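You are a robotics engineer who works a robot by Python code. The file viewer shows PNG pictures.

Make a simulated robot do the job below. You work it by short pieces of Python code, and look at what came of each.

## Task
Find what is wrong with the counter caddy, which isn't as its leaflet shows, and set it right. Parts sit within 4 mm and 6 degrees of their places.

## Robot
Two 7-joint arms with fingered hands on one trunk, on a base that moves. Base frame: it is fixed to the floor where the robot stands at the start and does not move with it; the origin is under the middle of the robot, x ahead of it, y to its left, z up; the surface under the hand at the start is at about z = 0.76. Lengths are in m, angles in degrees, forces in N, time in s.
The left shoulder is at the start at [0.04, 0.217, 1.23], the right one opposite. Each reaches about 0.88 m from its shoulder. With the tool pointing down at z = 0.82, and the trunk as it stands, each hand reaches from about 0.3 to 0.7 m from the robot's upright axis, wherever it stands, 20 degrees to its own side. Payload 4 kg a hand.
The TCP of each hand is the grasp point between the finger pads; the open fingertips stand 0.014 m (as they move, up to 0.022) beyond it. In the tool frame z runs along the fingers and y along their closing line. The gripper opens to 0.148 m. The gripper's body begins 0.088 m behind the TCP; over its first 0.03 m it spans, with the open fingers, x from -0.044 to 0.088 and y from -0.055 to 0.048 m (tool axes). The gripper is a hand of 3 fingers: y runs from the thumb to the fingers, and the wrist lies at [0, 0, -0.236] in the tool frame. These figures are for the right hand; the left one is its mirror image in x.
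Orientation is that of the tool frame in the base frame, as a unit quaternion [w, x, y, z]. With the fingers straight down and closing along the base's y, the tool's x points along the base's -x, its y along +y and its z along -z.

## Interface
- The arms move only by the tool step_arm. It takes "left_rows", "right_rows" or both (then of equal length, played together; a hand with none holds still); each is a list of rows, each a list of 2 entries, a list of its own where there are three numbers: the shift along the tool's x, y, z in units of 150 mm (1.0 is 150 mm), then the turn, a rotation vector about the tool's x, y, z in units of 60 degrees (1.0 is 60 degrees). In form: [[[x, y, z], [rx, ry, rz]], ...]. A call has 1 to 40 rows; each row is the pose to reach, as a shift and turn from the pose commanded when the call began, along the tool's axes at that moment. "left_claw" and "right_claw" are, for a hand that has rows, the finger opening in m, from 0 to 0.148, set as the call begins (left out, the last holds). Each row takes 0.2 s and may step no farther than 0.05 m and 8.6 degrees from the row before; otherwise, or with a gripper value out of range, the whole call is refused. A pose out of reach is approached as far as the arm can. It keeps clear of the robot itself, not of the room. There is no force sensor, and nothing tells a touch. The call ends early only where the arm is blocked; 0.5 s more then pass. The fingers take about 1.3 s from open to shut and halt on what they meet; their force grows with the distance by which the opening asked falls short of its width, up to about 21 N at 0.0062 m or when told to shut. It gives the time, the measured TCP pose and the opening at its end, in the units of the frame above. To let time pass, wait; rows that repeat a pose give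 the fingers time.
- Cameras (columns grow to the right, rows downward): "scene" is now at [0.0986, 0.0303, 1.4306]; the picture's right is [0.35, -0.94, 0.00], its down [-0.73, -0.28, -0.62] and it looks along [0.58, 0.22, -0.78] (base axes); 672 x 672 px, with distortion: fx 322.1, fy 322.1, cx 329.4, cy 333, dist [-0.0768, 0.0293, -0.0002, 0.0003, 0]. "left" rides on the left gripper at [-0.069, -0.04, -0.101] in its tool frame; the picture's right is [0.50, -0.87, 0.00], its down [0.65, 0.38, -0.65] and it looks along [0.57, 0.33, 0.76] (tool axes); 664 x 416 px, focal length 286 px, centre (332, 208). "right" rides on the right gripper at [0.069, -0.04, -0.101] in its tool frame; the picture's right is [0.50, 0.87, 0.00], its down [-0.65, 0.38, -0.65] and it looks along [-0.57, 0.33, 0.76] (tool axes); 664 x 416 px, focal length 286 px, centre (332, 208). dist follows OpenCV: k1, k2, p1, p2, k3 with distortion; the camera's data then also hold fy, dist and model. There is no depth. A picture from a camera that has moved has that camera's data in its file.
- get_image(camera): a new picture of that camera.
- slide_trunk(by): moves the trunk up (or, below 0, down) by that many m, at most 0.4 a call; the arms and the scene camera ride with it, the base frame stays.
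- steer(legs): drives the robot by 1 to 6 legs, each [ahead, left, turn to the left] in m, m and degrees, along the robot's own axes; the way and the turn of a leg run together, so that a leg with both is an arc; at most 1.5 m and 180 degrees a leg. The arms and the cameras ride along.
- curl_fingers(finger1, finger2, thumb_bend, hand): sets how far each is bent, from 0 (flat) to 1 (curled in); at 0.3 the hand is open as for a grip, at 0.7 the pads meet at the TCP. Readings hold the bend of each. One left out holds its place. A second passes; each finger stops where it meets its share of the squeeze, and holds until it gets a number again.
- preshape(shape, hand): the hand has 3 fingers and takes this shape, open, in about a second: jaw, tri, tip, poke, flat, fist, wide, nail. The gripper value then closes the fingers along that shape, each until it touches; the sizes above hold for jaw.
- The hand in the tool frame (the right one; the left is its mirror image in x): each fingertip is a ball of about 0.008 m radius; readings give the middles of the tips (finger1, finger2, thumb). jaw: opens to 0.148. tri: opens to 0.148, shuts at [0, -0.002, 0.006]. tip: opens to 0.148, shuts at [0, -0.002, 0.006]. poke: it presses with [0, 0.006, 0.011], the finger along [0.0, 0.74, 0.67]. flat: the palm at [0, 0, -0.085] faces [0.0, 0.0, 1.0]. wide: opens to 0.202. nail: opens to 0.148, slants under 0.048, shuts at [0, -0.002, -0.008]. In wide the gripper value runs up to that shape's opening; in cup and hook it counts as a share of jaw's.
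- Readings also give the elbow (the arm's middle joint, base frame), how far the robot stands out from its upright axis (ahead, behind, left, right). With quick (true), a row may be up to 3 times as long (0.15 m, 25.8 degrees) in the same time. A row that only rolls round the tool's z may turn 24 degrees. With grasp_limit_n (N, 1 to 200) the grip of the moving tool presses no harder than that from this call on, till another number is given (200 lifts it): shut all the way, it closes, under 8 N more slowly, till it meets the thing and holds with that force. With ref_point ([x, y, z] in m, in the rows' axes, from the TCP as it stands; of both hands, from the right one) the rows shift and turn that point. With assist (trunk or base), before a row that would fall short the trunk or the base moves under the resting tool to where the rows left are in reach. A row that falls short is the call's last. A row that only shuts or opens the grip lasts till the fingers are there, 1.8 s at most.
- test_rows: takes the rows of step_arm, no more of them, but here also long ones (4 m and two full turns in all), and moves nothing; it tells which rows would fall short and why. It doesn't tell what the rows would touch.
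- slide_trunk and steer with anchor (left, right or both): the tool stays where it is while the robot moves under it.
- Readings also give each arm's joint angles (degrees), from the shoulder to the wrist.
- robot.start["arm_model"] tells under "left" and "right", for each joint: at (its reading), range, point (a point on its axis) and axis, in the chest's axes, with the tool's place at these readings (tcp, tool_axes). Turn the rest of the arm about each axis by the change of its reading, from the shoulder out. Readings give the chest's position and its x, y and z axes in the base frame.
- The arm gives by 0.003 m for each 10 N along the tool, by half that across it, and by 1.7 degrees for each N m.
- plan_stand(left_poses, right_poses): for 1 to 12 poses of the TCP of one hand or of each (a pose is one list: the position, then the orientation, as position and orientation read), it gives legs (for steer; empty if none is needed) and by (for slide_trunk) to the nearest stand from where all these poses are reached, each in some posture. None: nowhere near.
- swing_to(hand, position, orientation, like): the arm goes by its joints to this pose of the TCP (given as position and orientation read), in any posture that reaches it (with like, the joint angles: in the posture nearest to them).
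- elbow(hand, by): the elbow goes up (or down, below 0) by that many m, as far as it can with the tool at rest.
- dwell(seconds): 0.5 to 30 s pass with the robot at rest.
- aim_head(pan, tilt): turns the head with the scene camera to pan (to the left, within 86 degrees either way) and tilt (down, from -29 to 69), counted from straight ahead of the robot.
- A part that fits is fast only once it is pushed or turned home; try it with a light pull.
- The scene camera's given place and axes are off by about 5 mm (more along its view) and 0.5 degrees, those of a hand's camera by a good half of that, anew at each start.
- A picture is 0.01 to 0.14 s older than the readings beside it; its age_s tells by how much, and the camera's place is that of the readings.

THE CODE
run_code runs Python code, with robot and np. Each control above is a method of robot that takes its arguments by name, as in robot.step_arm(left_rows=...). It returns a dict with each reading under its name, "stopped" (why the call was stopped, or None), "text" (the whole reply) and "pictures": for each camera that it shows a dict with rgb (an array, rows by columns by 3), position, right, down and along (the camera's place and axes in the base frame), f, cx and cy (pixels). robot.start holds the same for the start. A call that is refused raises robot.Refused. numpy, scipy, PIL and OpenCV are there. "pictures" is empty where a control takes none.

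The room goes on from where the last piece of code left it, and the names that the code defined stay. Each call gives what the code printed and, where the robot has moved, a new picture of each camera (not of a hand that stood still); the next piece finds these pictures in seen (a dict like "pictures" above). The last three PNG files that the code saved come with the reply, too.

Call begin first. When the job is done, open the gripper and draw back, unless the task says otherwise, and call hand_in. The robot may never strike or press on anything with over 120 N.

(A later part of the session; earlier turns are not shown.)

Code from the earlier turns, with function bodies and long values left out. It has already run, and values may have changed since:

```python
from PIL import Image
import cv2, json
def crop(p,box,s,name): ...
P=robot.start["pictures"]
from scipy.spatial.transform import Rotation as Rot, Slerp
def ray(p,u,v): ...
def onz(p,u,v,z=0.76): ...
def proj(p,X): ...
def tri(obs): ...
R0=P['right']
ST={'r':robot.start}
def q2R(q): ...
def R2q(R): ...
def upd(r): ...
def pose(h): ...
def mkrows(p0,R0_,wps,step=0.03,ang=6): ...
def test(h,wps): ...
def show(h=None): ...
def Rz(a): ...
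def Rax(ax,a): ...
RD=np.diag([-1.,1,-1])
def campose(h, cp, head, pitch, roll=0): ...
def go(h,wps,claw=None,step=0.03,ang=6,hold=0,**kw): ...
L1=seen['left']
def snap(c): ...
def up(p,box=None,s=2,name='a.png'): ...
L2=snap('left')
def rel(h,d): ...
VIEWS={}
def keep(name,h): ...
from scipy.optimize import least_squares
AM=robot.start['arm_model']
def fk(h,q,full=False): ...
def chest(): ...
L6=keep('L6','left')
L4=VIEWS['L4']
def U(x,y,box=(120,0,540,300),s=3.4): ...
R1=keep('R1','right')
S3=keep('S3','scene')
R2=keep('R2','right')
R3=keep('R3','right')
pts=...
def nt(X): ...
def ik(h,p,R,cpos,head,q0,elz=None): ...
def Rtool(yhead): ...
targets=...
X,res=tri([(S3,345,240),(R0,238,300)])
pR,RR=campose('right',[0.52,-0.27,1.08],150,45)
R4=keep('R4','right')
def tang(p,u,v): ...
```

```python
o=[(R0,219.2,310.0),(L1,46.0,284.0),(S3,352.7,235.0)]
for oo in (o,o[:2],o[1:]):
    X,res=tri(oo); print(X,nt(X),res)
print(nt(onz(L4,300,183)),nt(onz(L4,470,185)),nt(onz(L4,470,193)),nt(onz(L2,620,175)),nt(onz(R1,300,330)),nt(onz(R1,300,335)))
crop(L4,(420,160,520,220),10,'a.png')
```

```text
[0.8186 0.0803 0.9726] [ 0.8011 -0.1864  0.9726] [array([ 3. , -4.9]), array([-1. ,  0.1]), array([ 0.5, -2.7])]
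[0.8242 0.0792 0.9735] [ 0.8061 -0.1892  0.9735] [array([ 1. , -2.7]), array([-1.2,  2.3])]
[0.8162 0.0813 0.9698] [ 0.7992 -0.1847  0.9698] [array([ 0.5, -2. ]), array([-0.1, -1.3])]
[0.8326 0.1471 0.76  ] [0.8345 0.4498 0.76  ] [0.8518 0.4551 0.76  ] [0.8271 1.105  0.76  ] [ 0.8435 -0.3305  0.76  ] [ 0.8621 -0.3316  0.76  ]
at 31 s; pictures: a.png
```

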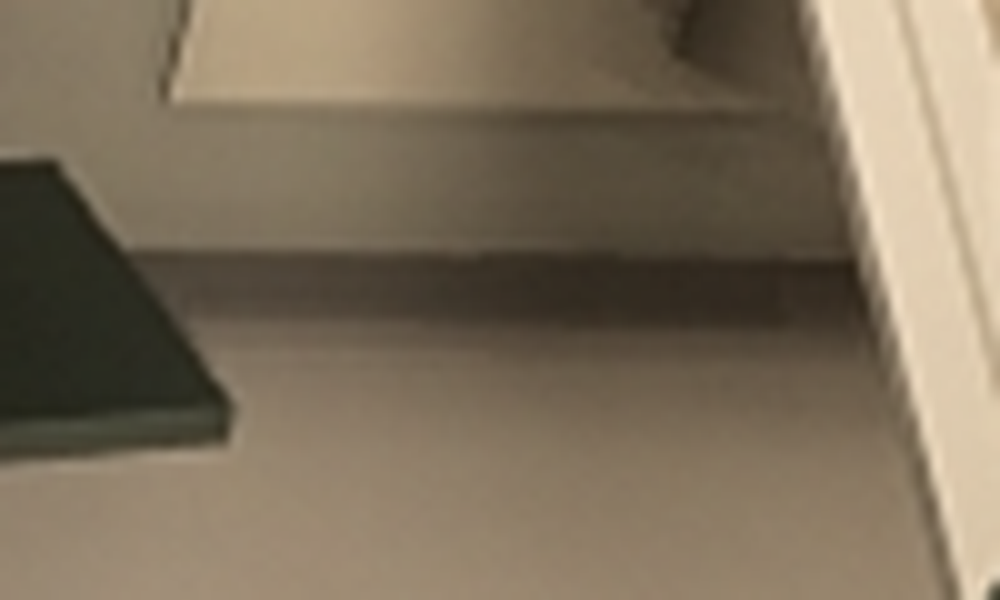

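```python
go('right',[([0.40,-0.27,1.14],Rtool(130))],ang=8)
w=[([0.50,0.50,1.16],Rtool(-50)),([0.30,0.58,1.18],Rtool(-50))]
test('left',w)
go('left',w); show()
```

```text
right at [ 0.3982 -0.2696  1.1402] err mm [-1.8  0.4  0.2] deg [ 0.1 -0.2 -0. ] w 0.1478
every row is in reach
left fingertips at the last pose, as now bent (base frame): [[0.271, 0.501, 1.174], [0.38, 0.593, 1.175], [0.246, 0.641, 1.175]]
left at [0.2999 0.5798 1.1815] err mm [-0.1 -0.2  1.5] deg [ 0.5  0.  -0.1] w 0.1478
left [0.2999, 0.5798, 1.1815] [-0.004, 0.94, 0.341, 0.001] w 0.1478 j [20.8, 104.8, -0.5, 95.0, -128.0, 140.0, 80.8] el [0.0346, 0.5701, 1.3224]
right [0.3993, -0.2698, 1.14] [0.001, -0.343, 0.939, -0.002] w 0.1478 j [124.4, 55.0, -104.7, 118.1, -104.4, 114.0, 73.5] el [0.2381, -0.5003, 1.348]
at 37 s; pictures: scene, right, left
```

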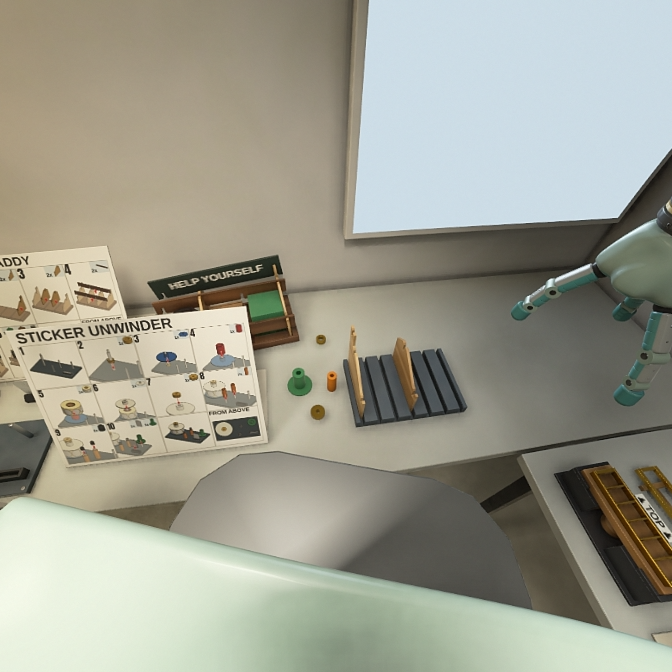

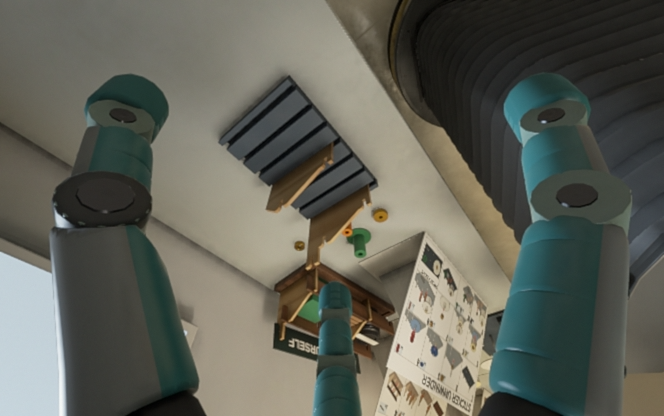

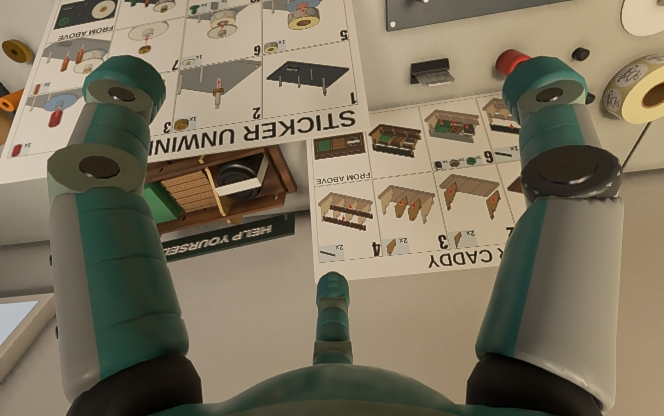

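```python
VIEWS['L7']={**seen['left'],'hand':'left','tcp':pose('left')}
VIEWS['R5']={**seen['right'],'hand':'right','tcp':pose('right')}
cp_,cR_=chest()
tp,tR=[0.33,0.50,1.18],Rtool(-50)
q,e,el=ik('left',tp,tR,cp_,0,[110,75,-100,100,-120,120,80]); print(q,e,el)
q0=np.array(ST['r']['left_joint angles'])
for t in np.linspace(0,1,6):
    p,R,pts=fk('left',q0+(q-q0)*t,True); print(cp_+p,R[:,2],cp_+pts[3])
```

```text
[ 141.7668   81.7733 -111.6638  103.3906 -146.3892  160.6235   82.6806] 0.0001807665865222821 [0.0956 0.5718 1.2819]
[0.2945 0.5759 1.1871] [ 0.0056  0.0105 -1.    ] [0.0323 0.5674 1.3234]
[0.2784 0.5737 1.1558] [ 0.0079 -0.0789 -0.9969] [0.0194 0.5758 1.2829]
[0.2864 0.5543 1.1331] [ 0.003  -0.1447 -0.9895] [0.0316 0.5799 1.2507]
[0.3064 0.5287 1.1299] [-0.0073 -0.1559 -0.9878] [0.0583 0.5801 1.2387]
[0.3244 0.508  1.1474] [-0.011  -0.1031 -0.9946] [0.0844 0.577  1.2508]
[0.33 0.5  1.18] [-0.  0. -1.] [0.0956 0.5718 1.2819]
at 37 s; pictures: none, as the robot has not moved
```

```python
r=upd(robot.swing_to(hand='left',position=tp,orientation=R2q(tR),like=[float(x) for x in q])); show('left')
r=upd(robot.steer(legs=[[0,0.03,-25]])); print(r['text'])
upd(robot.aim_head(pan=40,tilt=42));
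```

```text
left [0.3302, 0.4994, 1.1798] [0.002, 0.94, 0.341, 0.0] w 0.1478 j [146.2, 82.1, -115.2, 104.7, -145.8, 161.0, 83.1] el [0.0929, 0.5758, 1.2825]
clock: 43.8
left_position: [0.5159, 0.3421, 1.1795]
left_orientation: [0.003, 0.992, 0.128, 0.0]
left_grip_width: 0.1478
left_shape: jaw
left_bend: [0.3, 0.3, 0.3]
left_fingertips: [[-0.0712, 0.0408, 0.0058], [0.0706, 0.0405, 0.006], [0.0004, -0.0819, 0.0057]]
left_joint angles: [146.2, 82.1, -115.2, 104.7, -145.8, 161.1, 83.0]
left_elbow: [0.3392, 0.5117, 1.2794]
right_position: [0.2533, -0.3828, 1.1398]
right_orientation: [0.001, -0.131, 0.991, -0.001]
right_grip_width: 0.1478
right_shape: jaw
right_bend: [0.3, 0.3, 0.3]
right_fingertips: [[0.0706, 0.0409, 0.0058], [-0.0713, 0.0416, 0.0067], [0.0009, -0.082, 0.0058]]
right_joint angles: [124.8, 55.1, -105.4, 118.4, -104.1, 113.3, 73.9]
right_elbow: [0.0106, -0.5204, 1.3528]
trunk travel left (down, up): [-0.396, 0.11]
robot x, y, heading: [0.004, 0.0304, -25.1]
stands out: [0.464, 0.276, 0.641, 0.569]
chest position: [0.0113, 0.0286, 1.224]
chest axes: [[0.9057, -0.424, -0.0032], [0.424, 0.9057, -0.0011], [0.0034, -0.0003, 1.0]]
head pan, tilt: [10.0, 49.9]
at 45 s; pictures: scene, right, left
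```

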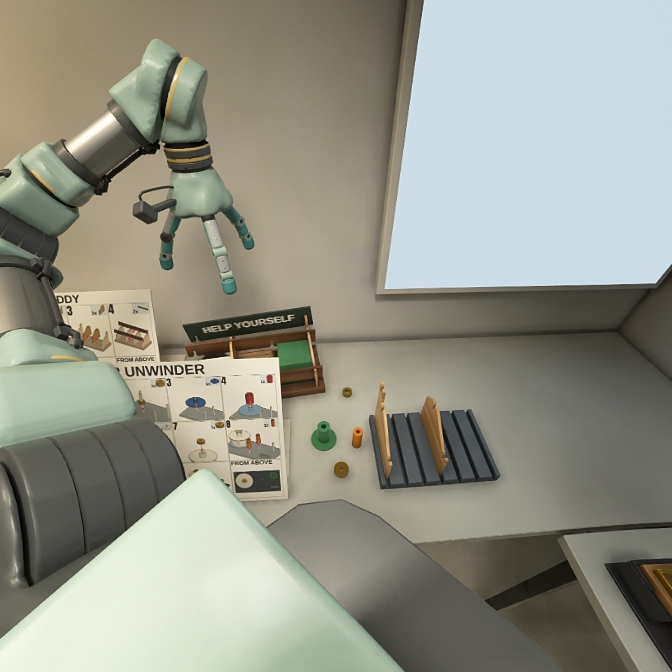

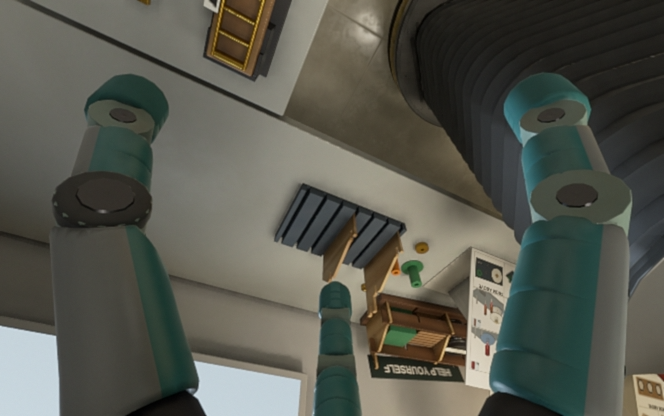

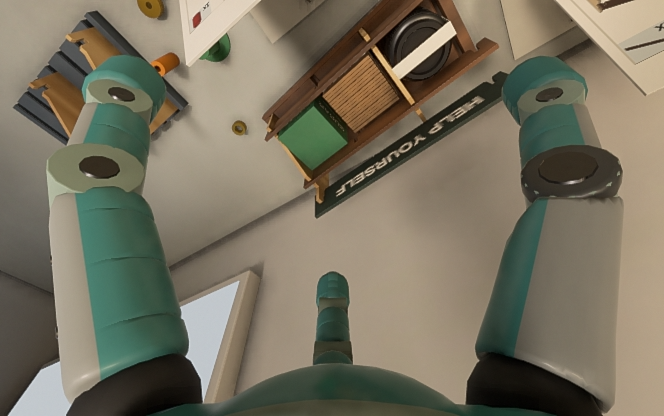

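```python
VIEWS['L8']={**seen['left'],'hand':'left','tcp':pose('left')}
cp_,cR_=chest(); HD=-25.1
def ik2(h,p,R,q0,cpos=None,head=None,free7=True):
    cpos=cp_ if cpos is None else cpos; head=HD if head is None else head
    Rc=Rz(head); pc=Rc.T@(np.array(p)-cpos); Rt=Rc.T@R
    lo,hi=np.array(AM[h]['range']).T.copy()
    if free7: lo[6],hi[6]=-400,400
    def f(q):
        pp,RR,pts=fk(h,q,True)
        return np.r_[(pp-pc)*1000,Rot.from_matrix(RR@Rt.T).as_rotvec()*300,(q[:3]-np.array(q0[:3]))*0.003]
    s=least_squares(f,np.clip(q0,lo+1,hi-1),bounds=(lo,hi))
    pp,RR,pts=fk(h,s.x,True)
    return np.round(s.x),round(np.linalg.norm(s.fun[:6]),1),cpos+Rc@pts[3]
for k,(p,yh) in targets.items():
    print(k,*ik2('left',p,Rtool(yh),[100,50,-105,80,-110,90,-100]),'|',*ik2('left',p,Rtool(yh),[100,50,-105,80,110,-90,0]))
```

```text
sign [  92.   70. -111.   61. -105.   87. -165.] 0.0 [0.4136 0.4436 1.2202] | [  92.   70. -111.   61.  126.  -87.   66.] 0.0 [0.4136 0.4436 1.2202]
signup [ 109.   70. -101.   60. -131.  123. -182.] 0.0 [0.4076 0.4465 1.2699] | [ 109.   70. -101.   60.  135. -123.   84.] 0.0 [0.4076 0.4465 1.2699]
brail [  89.   73. -114.   73. -105.   79. -153.] 0.0 [0.3971 0.4616 1.2129] | [  89.   73. -114.   73.  120.  -79.   72.] 0.0 [0.3971 0.4616 1.2129]
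frail [  87.   79. -118.   97. -114.   70. -130.] 0.0 [0.3673 0.4889 1.2077] | [  87.   79. -118.   97.  105.  -70.   89.] 0.0 [0.3672 0.489  1.2077]
endp [  89.   89. -116.   74. -103.   76.  -78.] 0.0 [0.3163 0.5246 1.2125] | [  89.   89. -116.   74.  119.  -76. -215.] 0.0 [0.3162 0.5246 1.2125]
div [  89.   69. -114.   77. -106.   77.  -54.] 0.0 [0.4141 0.4426 1.2104] | [  89.   69. -114.   77.  117.  -77. -191.] 0.0 [0.4141 0.4426 1.2104]
rack1 [  87.   40. -112.  108. -123.   81.    1.] 0.0 [0.493  0.2753 1.2019] | [  87.   40. -112.  108.  104.  -81. -133.] 0.0 [0.493  0.2753 1.2019]
rack4 [  86.   23. -108.   86. -116.   83.   -7.] 0.0 [0.4967 0.1691 1.193 ] | [  86.   23. -108.   86.  112.  -83. -139.] 0.0 [0.4967 0.1691 1.193 ]
rack7 [  78.    1. -107.   46. -110.   82.  -24.] 0.0 [0.4472 0.0366 1.1423] | [  78.    1. -107.   46.  117.  -82. -157.] 0.0 [0.4472 0.0366 1.1423]
at 45 s; pictures: none, as the robot has not moved
```

```python
tp,tR=[0.42,0.17,1.10],Rtool(-71)
qa,e,el=ik2('left',tp,tR,[100,50,-105,80,-110,90,100]); print(qa,e,el)
qb,e,el=ik2('left',tp,tR,[100,50,-105,80,110,-90,0]); print(qb,e,el)
for t in np.linspace(0,1,11):
    p,R,pts=fk('left',qa+(qb-qa)*t,True); print(cp_+cR_@p,nt(cp_+cR_@p),cR_@R[:,2])
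test('left',[([0.42,0.17,1.18],tR),(tp,tR)])
```

```text
[ 114.   69.  -93.  136. -111.  120.  161.] 0.0 [0.4047 0.4452 1.2903]
[ 114.   69.  -93.  136.  151. -120.   63.] 0.0 [0.4046 0.4452 1.2903]
[0.4194 0.1693 1.098 ] [0.4516 0.0259 1.098 ] [ 0.0032 -0.0001 -1.    ]
[0.3583 0.1043 1.1154] [ 0.3728 -0.0161  1.1154] [-0.2563 -0.2761 -0.9264]
[0.3044 0.0406 1.1727] [ 0.3013 -0.0591  1.1727] [-0.4851 -0.5461 -0.683 ]
[ 0.2896 -0.0123  1.2568] [ 0.2703 -0.1045  1.2568] [-0.5478 -0.7704 -0.3262]
[ 0.3285 -0.0485  1.3325] [ 0.2956 -0.1512  1.3325] [-0.3827 -0.9239 -0.0049]
[ 0.4061 -0.0642  1.3631] [ 0.364  -0.191   1.3631] [-0.0534 -0.9908  0.1246]
[ 0.485  -0.0569  1.3328] [ 0.4411 -0.2094  1.3328] [ 0.2815 -0.9596 -0.0039]
[ 0.5278 -0.0251  1.2572] [ 0.4919 -0.193   1.2572] [ 0.4631 -0.8247 -0.3247]
[0.519  0.029  1.1731] [ 0.5009 -0.1389  1.1731] [ 0.4259 -0.5951 -0.6816]
[0.4724 0.0981 1.1156] [ 0.4789 -0.0585  1.1156] [ 0.228  -0.3021 -0.9257]
[0.4186 0.1693 1.098 ] [0.4508 0.0262 1.098 ] [-0.0002  0.0001 -1.    ]
every row is in reach
left fingertips at the last pose, as now bent (base frame): [[0.367, 0.108, 1.094], [0.502, 0.154, 1.094], [0.395, 0.248, 1.094]]
at 45 s; pictures: scene
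```

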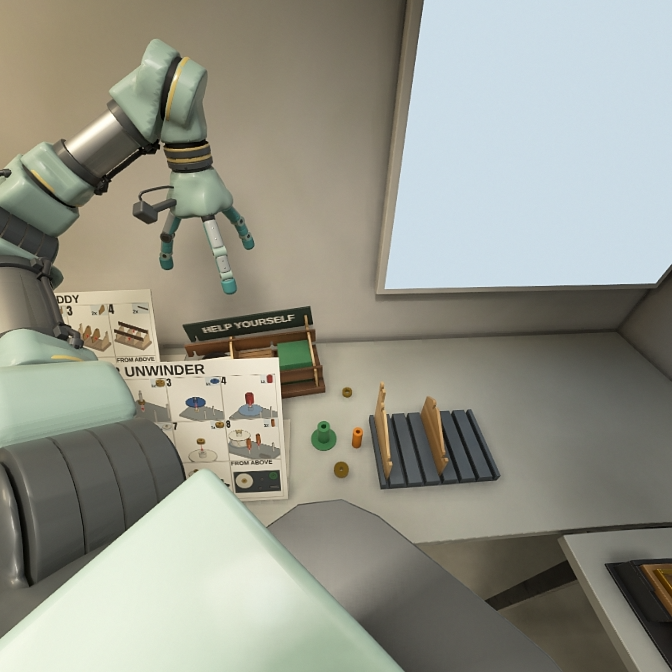

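```python
tp,tR=[0.48,0.14,1.10],Rtool(-75)
go('left',[([0.48,0.14,1.16],tR),(tp,tR)]); show('left'); keep('L9','left')
qa=np.array(ST['r']['left_joint angles'])
cp_,cR_=chest()
qb,e,el=ik2('left',tp,tR,[*qa[:4],140,-110,50]); print(qb,e,el)
for t in (0.3,0.6,0.8,1.0):
    q=qa+(qb-qa)*t; p,R=fk('left',q); p=cp_+cR_@p; R=cR_@R
    U_,_,V_=np.linalg.svd(R); R=U_@V_
    print(t,q,p)
    upd(robot.swing_to(hand='left',position=p.tolist(),orientation=R2q(R),like=q.tolist())); show('left')
```

```text
left at [0.4808 0.1404 1.0989] err mm [ 0.8  0.4 -1.1] deg [ 0.2  0.  -0.2] w 0.1478
left [0.4808, 0.1404, 1.0989] [-0.002, 0.992, 0.129, 0.0] w 0.1478 j [107.6, 62.8, -89.0, 123.4, -117.1, 123.4, 148.9] el [0.4355, 0.4102, 1.2828]
[ 107.   63.  -89.  122.  148. -123.   53.] 0.0 [0.4315 0.4102 1.2844]
0.3 [107.42  62.86 -89.   122.98 -37.57  49.48 120.13] [ 0.3665 -0.0547  1.2641]
left [0.3654, -0.0551, 1.2641] [0.559, 0.792, -0.167, -0.176] w 0.1478 j [113.0, 62.8, -94.8, 124.0, -33.7, 47.5, 118.4] el [0.4299, 0.4146, 1.2984]
0.6 [107.24  62.92 -89.   122.56  41.96 -24.44  91.36] [ 0.5732 -0.0746  1.3442]
left [0.5728, -0.0753, 1.3435] [0.715, 0.654, 0.244, 0.04] w 0.1478 j [112.8, 62.9, -94.7, 123.5, 37.9, -23.9, 97.0] el [0.4291, 0.4155, 1.2942]
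0.8 [107.12  62.96 -89.   122.28  94.98 -73.72  72.18] [0.5977 0.0137 1.1778]
left [0.5977, 0.0149, 1.1771] [0.385, 0.827, 0.393, 0.12] w 0.1478 j [107.9, 63.1, -88.9, 123.6, 95.3, -74.7, 73.7] el [0.4318, 0.4122, 1.2817]
1.0 [ 107.   63.  -89.  122.  148. -123.   53.] [0.4815 0.1408 1.1009]
left [0.4805, 0.1407, 1.1019] [0.005, 0.991, 0.132, 0.001] w 0.1478 j [110.4, 63.2, -91.8, 123.4, 148.2, -121.3, 53.1] el [0.429, 0.4151, 1.2904]
at 57 s; pictures: scene, left
```

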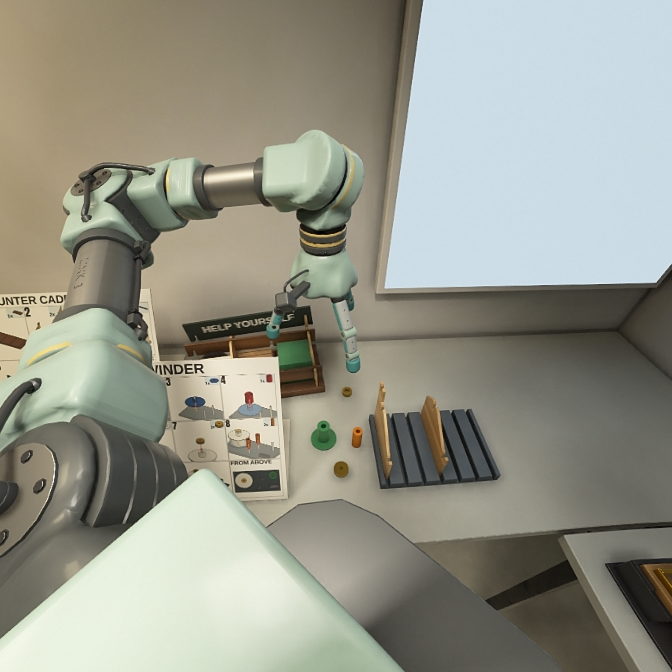

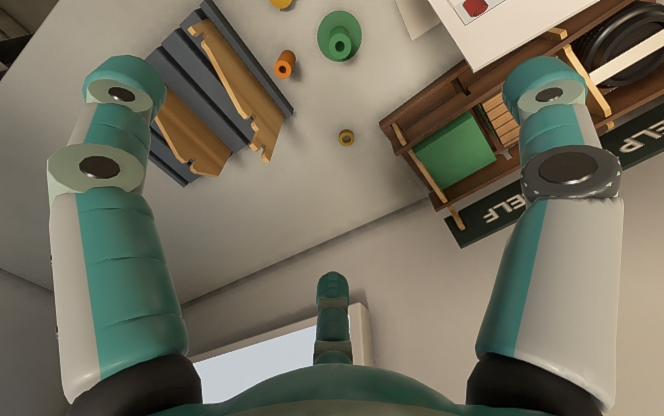

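```python
L10=keep('L10','left'); L9=VIEWS['L9']
def gray(p): return cv2.cvtColor(p['rgb'],cv2.COLOR_RGB2GRAY)
pt=np.array([[346,137],[339,46],[379,124],[460,248],[294,113],[266,162]],np.float32)
p2,st,_=cv2.calcOpticalFlowPyrLK(gray(L10),gray(L9),pt,None,winSize=(15,15))
for a,b,z in zip(pt,p2,[0.77,0.81,0.78,0.94,0.785,0.92]):
    print(b-a,(onz(L10,*a,z)-onz(L9,*b,z))*1000)
views=dict(C1=([0.50,0.30,1.12],26,55),C2=([0.58,0.22,1.10],70,55),C3=([0.58,0.50,1.13],-20,58),C4=([0.68,0.22,1.08],116,52),C5=([0.60,0.56,1.17],-64,52))
for k,v in views.items():
    pL,RL=campose('left',*v); print(k,pL,nt(pL),nt(pL-0.236*RL[:,2]),ik2('left',pL,RL,[100,60,-105,80,120,-90,50]))
```

```text
[-1.0163  1.9517] [-0.4286  0.5905  0.    ]
[-1.9867  2.2058] [-0.1126  0.3044  0.    ]
[-0.6441  1.4904] [-0.4636 -0.3025  0.    ]
[0.8949 0.3854] [-0.0046  0.0861  0.    ]
[-1.8635  2.2282] [0.4927 1.21   0.    ]
[-0.9128  2.2332] [0.7387 0.3265 0.    ]
C1 [0.5624 0.3302 1.0116] [0.6386 0.1325 1.0116] [0.6619 0.1355 1.2464] (array([ 104.,   82., -102.,   98.,  135., -114.,   45.]), np.float64(0.0), array([0.3534, 0.4988, 1.2391]))
C2 [0.6039 0.2851 0.9916] [0.6634 0.0764 0.9916] [0.678  0.0948 1.2264] (array([ 101.,   76., -105.,   93.,  129., -101.,   83.]), np.float64(0.0), array([0.386 , 0.4707, 1.243 ]))
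C3 [0.6396 0.4781 1.0181] [0.7592 0.2478 1.0181] [0.7871 0.2255 1.2514] (array([ 102.,   74., -104.,   55.,  134., -122.,  -32.]), np.float64(0.0), array([0.3939, 0.4625, 1.2476]))
C4 [0.6473 0.2874 0.9753] [0.7053 0.0647 0.9753] [0.7038 0.0757 1.2111] (array([  99.,   71., -106.,   85.,  124.,  -96.,  124.]), np.float64(0.0), array([0.4086, 0.4469, 1.2429]))
C5 [0.6327 0.4926 1.0653] [0.7572 0.2638 1.0653] [0.7587 0.2527 1.3011] (array([ 109.,   80.,  -99.,   63.,  131., -127.,  -71.]), np.float64(0.0), array([0.3626, 0.4907, 1.2521]))
at 57 s; pictures: none, as the robot has not moved
```

```python
views=dict(C1=([0.50,0.30,1.12],26,55),C2=([0.58,0.22,1.11],70,55),C4=([0.67,0.21,1.10],116,52),C3=([0.56,0.47,1.14],-20,53),C5=([0.58,0.54,1.18],-64,52))
for k,v in views.items():
    pL,RL=campose('left',*v); p0,R0_=pose('left')
    w=[(pL,RL)]
    if k=='C1': w=[(np.r_[pL[:2],1.09],RL),(pL,RL)]
    if k=='C3': w=[(p0+[-0.01,0,0.04],R0_),(pL,RL)]
    go('left',w,ang=7); keep(k,'left'); print(ST['r']['left_joint angles'],ST['r']['left_elbow'])
im=np.vstack([np.hstack([VIEWS[a]['rgb'][::-1,::-1],VIEWS[b]['rgb'][::-1,::-1]]) for a,b in (('C1','C2'),('C4','C3'))]); Image.fromarray(im).save('a.png')
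```

```text
left at [0.5636 0.3317 1.0114] err mm [ 1.2  1.5 -0.2] deg [ 0.2  0.4 -0.3] w 0.1478
[101.3, 82.6, -98.3, 98.9, 136.4, -117.0, 46.5] [0.3531, 0.5007, 1.2327]
left at [0.6032 0.2826 1.0018] err mm [-0.7 -2.5  0.2] deg [ 0.1 -0.2 -0.2] w 0.1478
[100.1, 76.4, -99.8, 94.9, 130.7, -105.6, 86.6] [0.3869, 0.4759, 1.2385]
left at [0.6376 0.2789 0.9945] err mm [ 0.3  1.5 -0.8] deg [-0.1  0.3  0.1] w 0.1478
[105.6, 71.4, -108.8, 89.6, 127.2, -100.5, 129.3] [0.4034, 0.4522, 1.2464]
left at [0.6282 0.4459 1.0349] err mm [-0.4  1.   0.9] deg [-0.3 -0.2  0.1] w 0.1478
[95.9, 80.3, -86.8, 72.2, 133.8, -127.9, -17.4] [0.3651, 0.4936, 1.23]
left at [0.6134 0.4716 1.0739] err mm [ 0.7 -1.  -1.4] deg [ 0.3 -0.  -0.1] w 0.1478
[97.0, 83.4, -79.6, 74.8, 137.1, -139.3, -55.4] [0.3506, 0.5063, 1.2325]
at 71 s; pictures: scene, left, a.png
```

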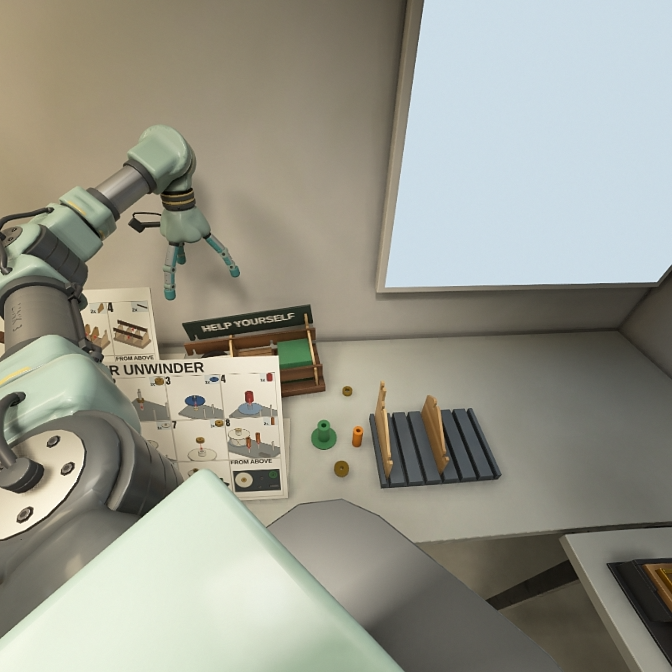

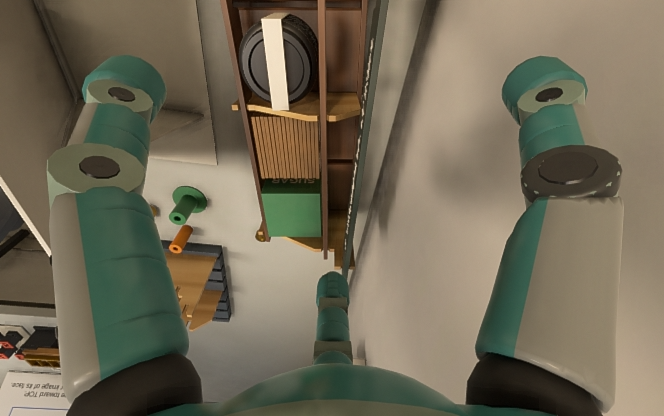

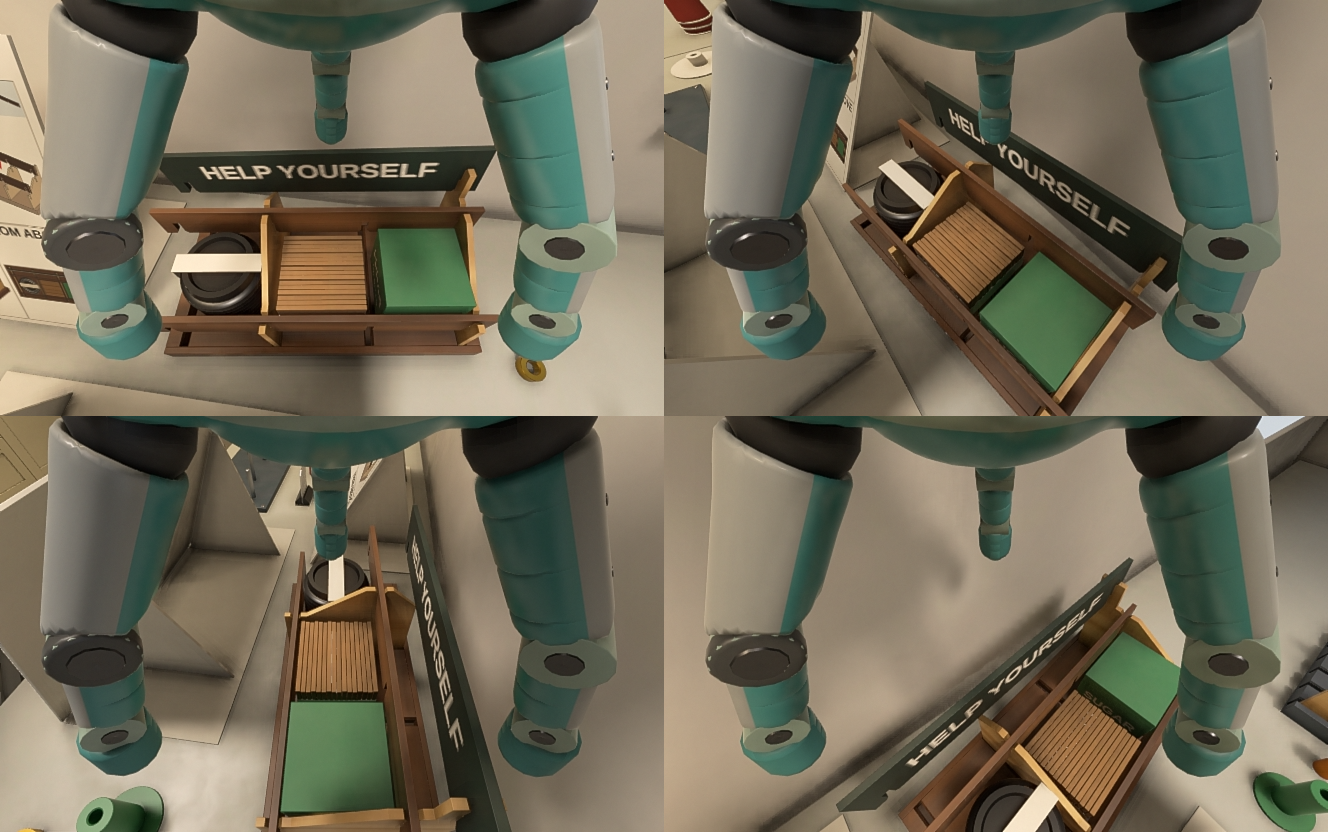

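```python
from scipy.ndimage import map_coordinates, gaussian_filter
from PIL import ImageDraw
CAL={'left':np.zeros(6),'right':np.zeros(6)}
def cal(p,d=None):
    h=p.get('hand')
    if h not in CAL: return p
    d=CAL[h] if d is None else d
    W=np.stack([p['right'],p['down'],p['along']],1); U_,_,V_=np.linalg.svd(W); W=U_@V_
    W2=W@Rot.from_rotvec(np.radians(d[3:6])).as_matrix()
    return {**p,'position':np.array(p['position'])+W@d[:3]/1000,'right':W2[:,0],'down':W2[:,1],'along':W2[:,2],'hand':None,'cam':h}
hm=np.zeros((416,664),np.uint8)
for poly in ([(45,416),(45,150),(78,130),(80,65),(125,50),(170,70),(152,190),(192,330),(200,385),(310,360),(312,275),(332,266),(352,275),(356,360),(470,385),(478,320),(518,200),(515,125),(498,80),(545,50),(590,75),(598,140),(626,160),(626,416)],):
    cv2.fillPoly(hm,[np.array(poly)],1)
HMASK=cv2.dilate(hm,np.ones((5,5)))
def edgepts(p,A,B,rng=3,n=None,mask=None,thr=6,pol=0,trim=0.08):
    a,b=proj(p,np.array([A,B])); L=np.linalg.norm(b-a)
    if L<4 or L>3000: return np.zeros((0,2))
    n=n or int(max(3,min(40,L/3)))
    if '_f' not in p: p['_f']=[gaussian_filter(p['rgb'][...,c].astype(float),0.6) for c in range(3)]
    t=(b-a)/L; nn=np.array([-t[1],t[0]]); s=np.arange(-rng-1,rng+1.01,0.25); out=[]
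    H,W=p['rgb'].shape[:2]
    for f in np.linspace(trim,1-trim,n):
        c=a+(b-a)*f
        if not(3<c[0]<W-3 and 3<c[1]<H-3): continue
        if mask is not None and mask[int(c[1]),int(c[0])]: continue
        pr=0
        for k in (-1,0,1):
            xy=c+t*k+s[:,None]*nn-0.5
            pr=pr+np.stack([map_coordinates(I,[xy[:,1],xy[:,0]],order=1,mode='nearest') for I in p['_f']],1)/3
        g3=pr[4:]-pr[:-4]; g=np.linalg.norm(g3,axis=1); ss=s[2:-2]
        if pol: g=g*(np.sign(g3.sum(1))==pol)
        i=np.argmax(g*np.exp(-ss**2/(2*(rng*1.2)**2)))
        if i<2 or i>len(g)-3 or g[i]<thr: continue
        w=np.clip(g[max(0,i-4):i+5]-0.6*g[i],0,None); so=(w*ss[max(0,i-4):i+5]).sum()/w.sum()
        out.append(c+nn*so)
    return np.array(out).reshape(-1,2)
def linres(p,A,B,pts):
    a,b=proj(p,np.array([A,B])); t=(b-a)/np.linalg.norm(b-a); return (pts-a)@np.array([-t[1],t[0]])
def rect(x):  # cx,cy,z,ang,a,b
    c=np.array(x[:3]); R=Rz(x[3]); P_=[c+R@np.array([i*x[4]/2,j*x[5]/2,0]) for i,j in((-1,-1),(1,-1),(1,1),(-1,1))]
    return [(P_[i],P_[(i+1)%4]) for i in range(4)]
def overlay(p,segs,box=None,s=3,name='a.png',flip=True,col=(255,0,255),pts=None):
    im=Image.fromarray(p['rgb']); box=box or (0,0,im.width,im.height); im=im.crop(box); im=im.resize((int(im.width*s),int(im.height*s)),Image.LANCZOS); d=ImageDraw.Draw(im)
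    for sg in segs:
        A,B=np.array(sg[0]),np.array(sg[1]); X=A+(B-A)*np.linspace(0,1,12)[:,None]
        X=X[(X-p['position'])@p['along']>0.02]
        if len(X)<2: continue
        uv=(proj(p,X)-box[:2])*s; d.line([tuple(x) for x in uv],fill=sg[2] if len(sg)>2 else col,width=1)
    if pts is not None:
        for x in (np.array(pts)-box[:2])*s: d.ellipse([x[0]-1.5,x[1]-1.5,x[0]+1.5,x[1]+1.5],fill=(0,255,255))
    if flip: im=im.rotate(180)
    if name: im.save(name)
    return im
names=['L4','L6','L8','L10','C1','C2','C3','C4','C5']
x=np.r_[np.zeros(6),0.6476,0.2692,0.852,26,0.083,0.084,0.559,0.4533,0.859,26,0.018,0.085]
for it,rng in enumerate((5,4,2.5,2)):
    obs=[]
    for nme in names:
        p=cal(VIEWS[nme],x[:6])
        for k,(A,B) in enumerate(rect(x[6:12])+rect(x[12:18])):
            e=edgepts(p,A,B,rng,mask=HMASK,thr=12)
            if len(e): obs.append((nme,k,e))
    def f(x):
        sg=rect(x[6:12])+rect(x[12:18]); ps={n_:cal(VIEWS[n_],x[:6]) for n_ in names}
        return np.r_[np.concatenate([linres(ps[n_],*sg[k],e) for n_,k,e in obs]),x[:3]/3,x[3:6]/0.3]
    s=least_squares(f,x,loss='cauchy',f_scale=0.5,x_scale=np.r_[1,1,1,.1,.1,.1,[.001,.001,.001,.3,.001,.001]*2]); x=s.x
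    print(x,np.median(abs(s.fun)),len(s.fun))
ims=[]
for nme in ['C1','C2','C3','C4','C5','L4']:
    ims.append(overlay(cal(VIEWS[nme],x[:6]),rect(x[6:12])+rect(x[12:18]),(150,0,510,280),1.6,None))
Image.fromarray(np.vstack([np.hstack(ims[:3]),np.hstack(ims[3:])])).save('a.png')
```

```text
[-0.16   -5.6906  6.9908 -0.3471 -0.2398 -0.2674  0.6483  0.2695  0.8484
 26.0006  0.0819  0.0834  0.5606  0.4514  0.8525 26.0275  0.019   0.0859] 0.19835127825247506 1251
[-0.2594 -6.2408  7.9154 -0.3265 -0.2315 -0.2697  0.6484  0.2695  0.8472
 26.0114  0.0819  0.0834  0.5606  0.4512  0.8515 26.028   0.019   0.086 ] 0.1953026499394755 1250
[-0.374  -6.2356  8.067  -0.3258 -0.2217 -0.2534  0.6484  0.2696  0.8471
 26.024   0.0819  0.0832  0.5606  0.4512  0.8516 26.0257  0.019   0.0858] 0.18825548008704007 1242
[-0.4085 -6.1913  8.     -0.3305 -0.2184 -0.2487  0.6484  0.2696  0.8472
 26.0247  0.0819  0.0832  0.5606  0.4513  0.8517 26.0178  0.019   0.0857] 0.18834485805455797 1242
at 71 s; pictures: a.png
```

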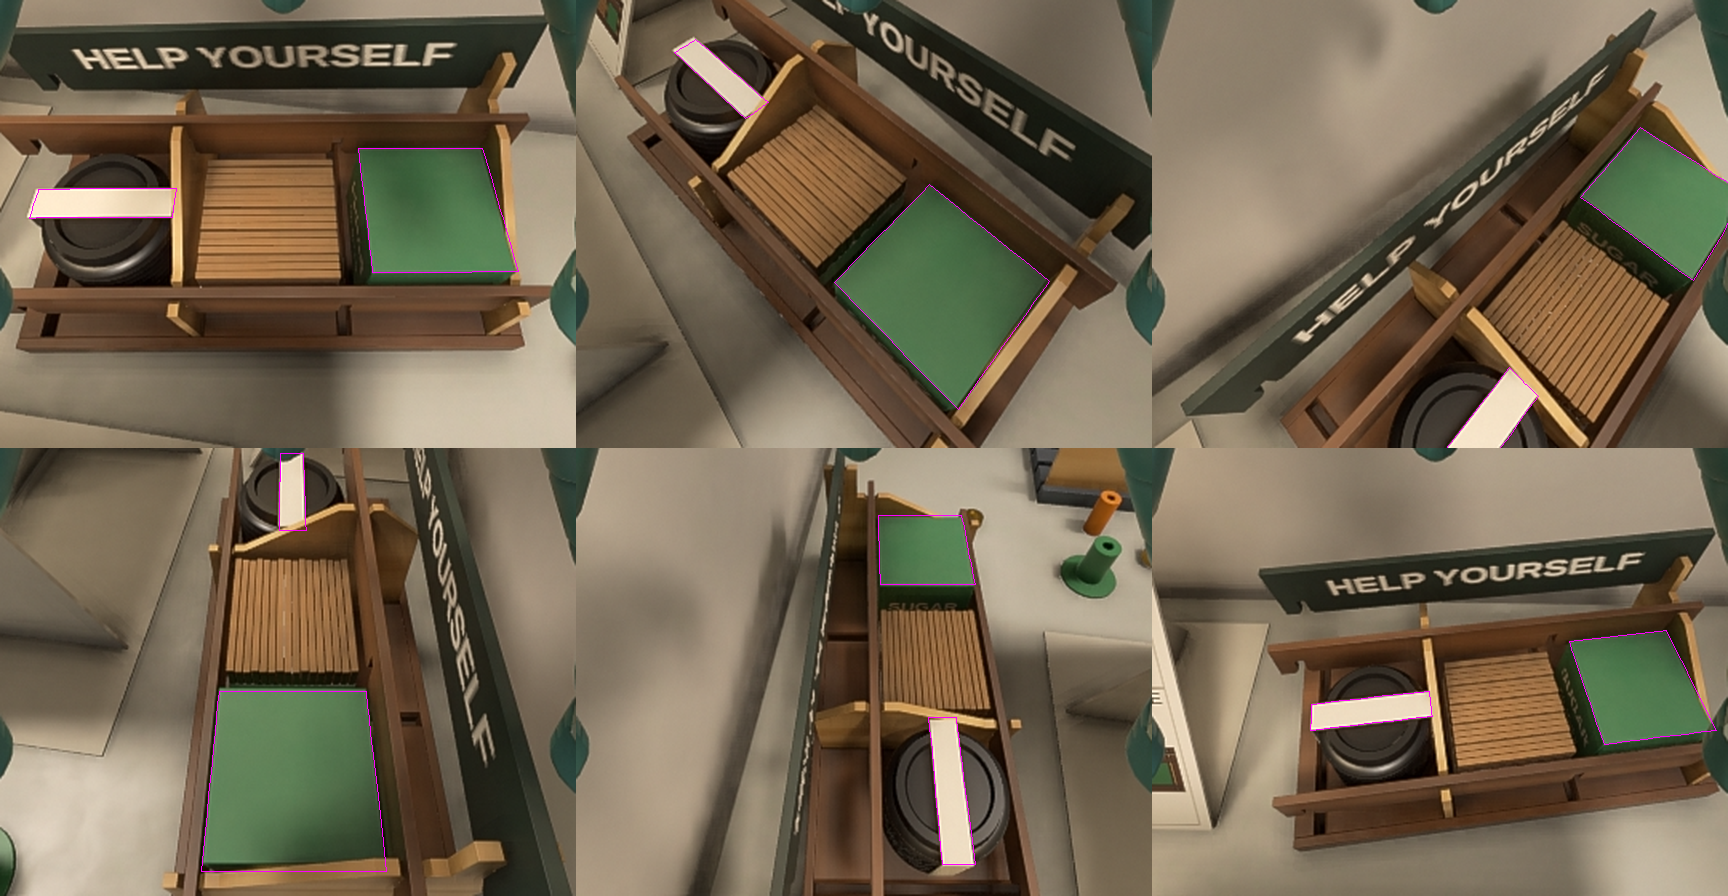

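```python
x_cad=x.copy()
def handpts(p,R,open_=True):
    P_=[((-0.069,-0.04,-0.105),0.035),((0,0,-0.11),0.052),((0,0,-0.17),0.045),((0,0,-0.236),0.06)]
    for a in ((-0.071,0.041),(0.071,0.041),(0,-0.082)):
        k=1 if open_ else 0.25
        P_+=[((a[0]*k,a[1]*k,0.004),0.013),((a[0]*(0.85 if open_ else 0.55),a[1]*(0.85 if open_ else 0.55),-0.04),0.016)]
    return [(p+R@np.array(a),r) for a,r in P_]
def segd(X,A,B):
    A,B=np.array(A),np.array(B); t=np.clip((X-A)@(B-A)/((B-A)@(B-A)),0,1); return np.linalg.norm(X-A-t*(B-A))
LEAF=[((0.339,0.627,1.02),(0.483,0.24,1.02),(0.197,0.583,0.76),(0.33,0.188,0.76)),((0.45,0.99,1.03),(0.60,0.61,1.03),(0.33,0.95,0.76),(0.455,0.56,0.76))]
def clear(p,R,open_=True):
    hp=handpts(np.array(p),R,open_)
    lf=min(segd(X,np.array(l[0])*(1-s)+np.array(l[2])*s,np.array(l[1])*(1-s)+np.array(l[3])*s)-r for X,r in hp for l in LEAF for s in np.linspace(0,1,15))
    wl=min((0.845 if (nt(X)[1]>-0.12 or X[2]<0.9) else 0.80)-nt(X)[0]-r for X,r in hp)
    return dict(leaf=round(float(lf),3),wall=round(float(wl),3),zmin=round(float(min(X[2]-r for X,r in hp)),3))
views=dict(K1=([0.40,-0.06,1.10],5,55,0),K2=([0.33,-0.08,1.07],5,32,0),K3=([0.49,-0.05,1.12],5,78,0),K4=([0.42,0.02,1.10],-10,55,30),K5=([0.45,0.11,1.07],-65,32,0),K6=([0.50,0.0,1.12],-65,78,0),K7=([0.48,-0.17,1.10],50,55,-25))
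for k,v in views.items():
    pL,RL=campose('left',*v); print(k,pL,clear(pL,RL),ik2('left',pL,RL,[100,40,-105,80,120,-90,50]))
```

```text
K1 [ 0.4691 -0.0541  0.9916] {'leaf': 0.205, 'wall': 0.281, 'zmin': 0.966} (array([ 100.,   32., -104.,  105.,  130.,  -93.,   69.]), np.float64(0.0), array([0.4951, 0.223 , 1.2748]))
K2 [ 0.4358 -0.0709  0.9973] {'leaf': 0.221, 'wall': 0.32, 'zmin': 0.968} (array([ 100.,   23., -102.,  123.,  114., -108.,  105.]), np.float64(0.0), array([0.4925, 0.1655, 1.2793]))
K3 [ 0.5114 -0.0483  0.9931] {'leaf': 0.202, 'wall': 0.161, 'zmin': 0.937} (array([  95.,   29., -106.,   75.,  160., -106.,   44.]), np.float64(0.0), array([0.4979, 0.2055, 1.2507]))
K4 [0.4892 0.0104 0.9919] {'leaf': 0.137, 'wall': 0.269, 'zmin': 0.961} (array([  98.,   30., -104.,  105.,  137., -120.,   46.]), np.float64(0.0), array([0.4962, 0.2072, 1.269 ]))
K5 [0.4947 0.0137 0.9973] {'leaf': 0.109, 'wall': 0.293, 'zmin': 0.968} (array([ 101.,   53., -106.,  125.,  104.,  -78.,   -4.]), np.float64(0.0), array([0.4659, 0.353 , 1.2668]))
K6 [ 0.5089 -0.0195  0.9931] {'leaf': 0.196, 'wall': 0.245, 'zmin': 0.937} (array([  95.,   20., -105.,   79.,  156., -134.,    8.]), np.float64(0.0), array([0.4924, 0.1446, 1.2524]))
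K7 [ 0.5267 -0.1181  0.9919] {'leaf': 0.275, 'wall': 0.274, 'zmin': 0.964} (array([  99.,   29., -104.,  105.,  105.,  -81.,  135.]), np.float64(0.0), array([0.496 , 0.2067, 1.2708]))
at 71 s; pictures: none, as the robot has not moved
```

```python
views['K3']=([0.49,-0.05,1.145],5,78,0); views['K6']=([0.50,0.0,1.145],-65,78,0)
go('left',[([0.60,0.30,1.09],Rtool(-100)),([0.56,0.10,1.06],Rtool(-110))])
for k in ['K5','K6','K4','K3','K1','K2','K7']:
    pL,RL=campose('left',*views[k])
    r=go('left',(pL,RL),ang=7); keep(k,'left'); print(k,ST['r']['left_joint angles'],ST['r']['left_elbow'])
    if r['stopped']: break
im=np.vstack([np.hstack([VIEWS[a]['rgb'][::-1,::-1],VIEWS[b]['rgb'][::-1,::-1]]) for a,b in (('K1','K2'),('K3','K4'),('K5','K6'))]); Image.fromarray(im).save('a.png')
```

```text
left at [0.5593 0.0976 1.0613] err mm [-0.7 -2.4  1.3] deg [-0.2 -0.2  0.1] w 0.1478
left at [0.4964 0.0159 0.9978] err mm [1.7 2.2 0.5] deg [-0.1  0.2 -0.1] w 0.1478
K5 [85.5, 54.0, -82.7, 126.6, 109.6, -95.7, 1.8] [0.4662, 0.3622, 1.2067]
left at [ 0.5084 -0.0206  1.0182] err mm [-0.5 -1.1  0.1] deg [0.4 0.  0.1] w 0.1478
K6 [103.2, 18.8, -111.3, 80.8, 160.7, -129.7, 4.5] [0.4881, 0.1401, 1.2886]
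left at [0.4876 0.0115 0.9901] err mm [-1.6  1.1 -1.8] deg [-0.2 -0.1  0.1] w 0.1478
K4 [106.1, 27.8, -113.9, 107.1, 135.5, -108.7, 40.6] [0.4902, 0.2027, 1.3034]
left at [ 0.5127 -0.0471  1.0176] err mm [ 1.3  1.2 -0.5] deg [ 0.4 -0.  -0.1] w 0.1478
K3 [100.5, 29.5, -108.3, 76.5, 163.5, -107.1, 45.5] [0.4996, 0.2093, 1.2727]
left at [ 0.4678 -0.0551  0.9936] err mm [-1.3 -1.   2. ] deg [-0.5  0.1  0. ] w 0.1478
K1 [105.6, 30.9, -110.6, 106.7, 130.6, -86.4, 65.6] [0.4914, 0.2219, 1.3002]
left at [ 0.4362 -0.0722  0.9957] err mm [ 0.4 -1.3 -1.6] deg [-0. -0. -0.] w 0.1478
K2 [114.0, 18.1, -118.2, 124.0, 109.7, -86.2, 98.6] [0.4697, 0.1474, 1.3517]
left at [ 0.5275 -0.1179  0.9927] err mm [0.8 0.2 0.8] deg [0.2 0.2 0.2] w 0.1478
K7 [108.8, 26.6, -116.9, 105.9, 106.7, -68.6, 133.3] [0.4876, 0.1961, 1.3194]
at 89 s; pictures: scene, left, a.png
```

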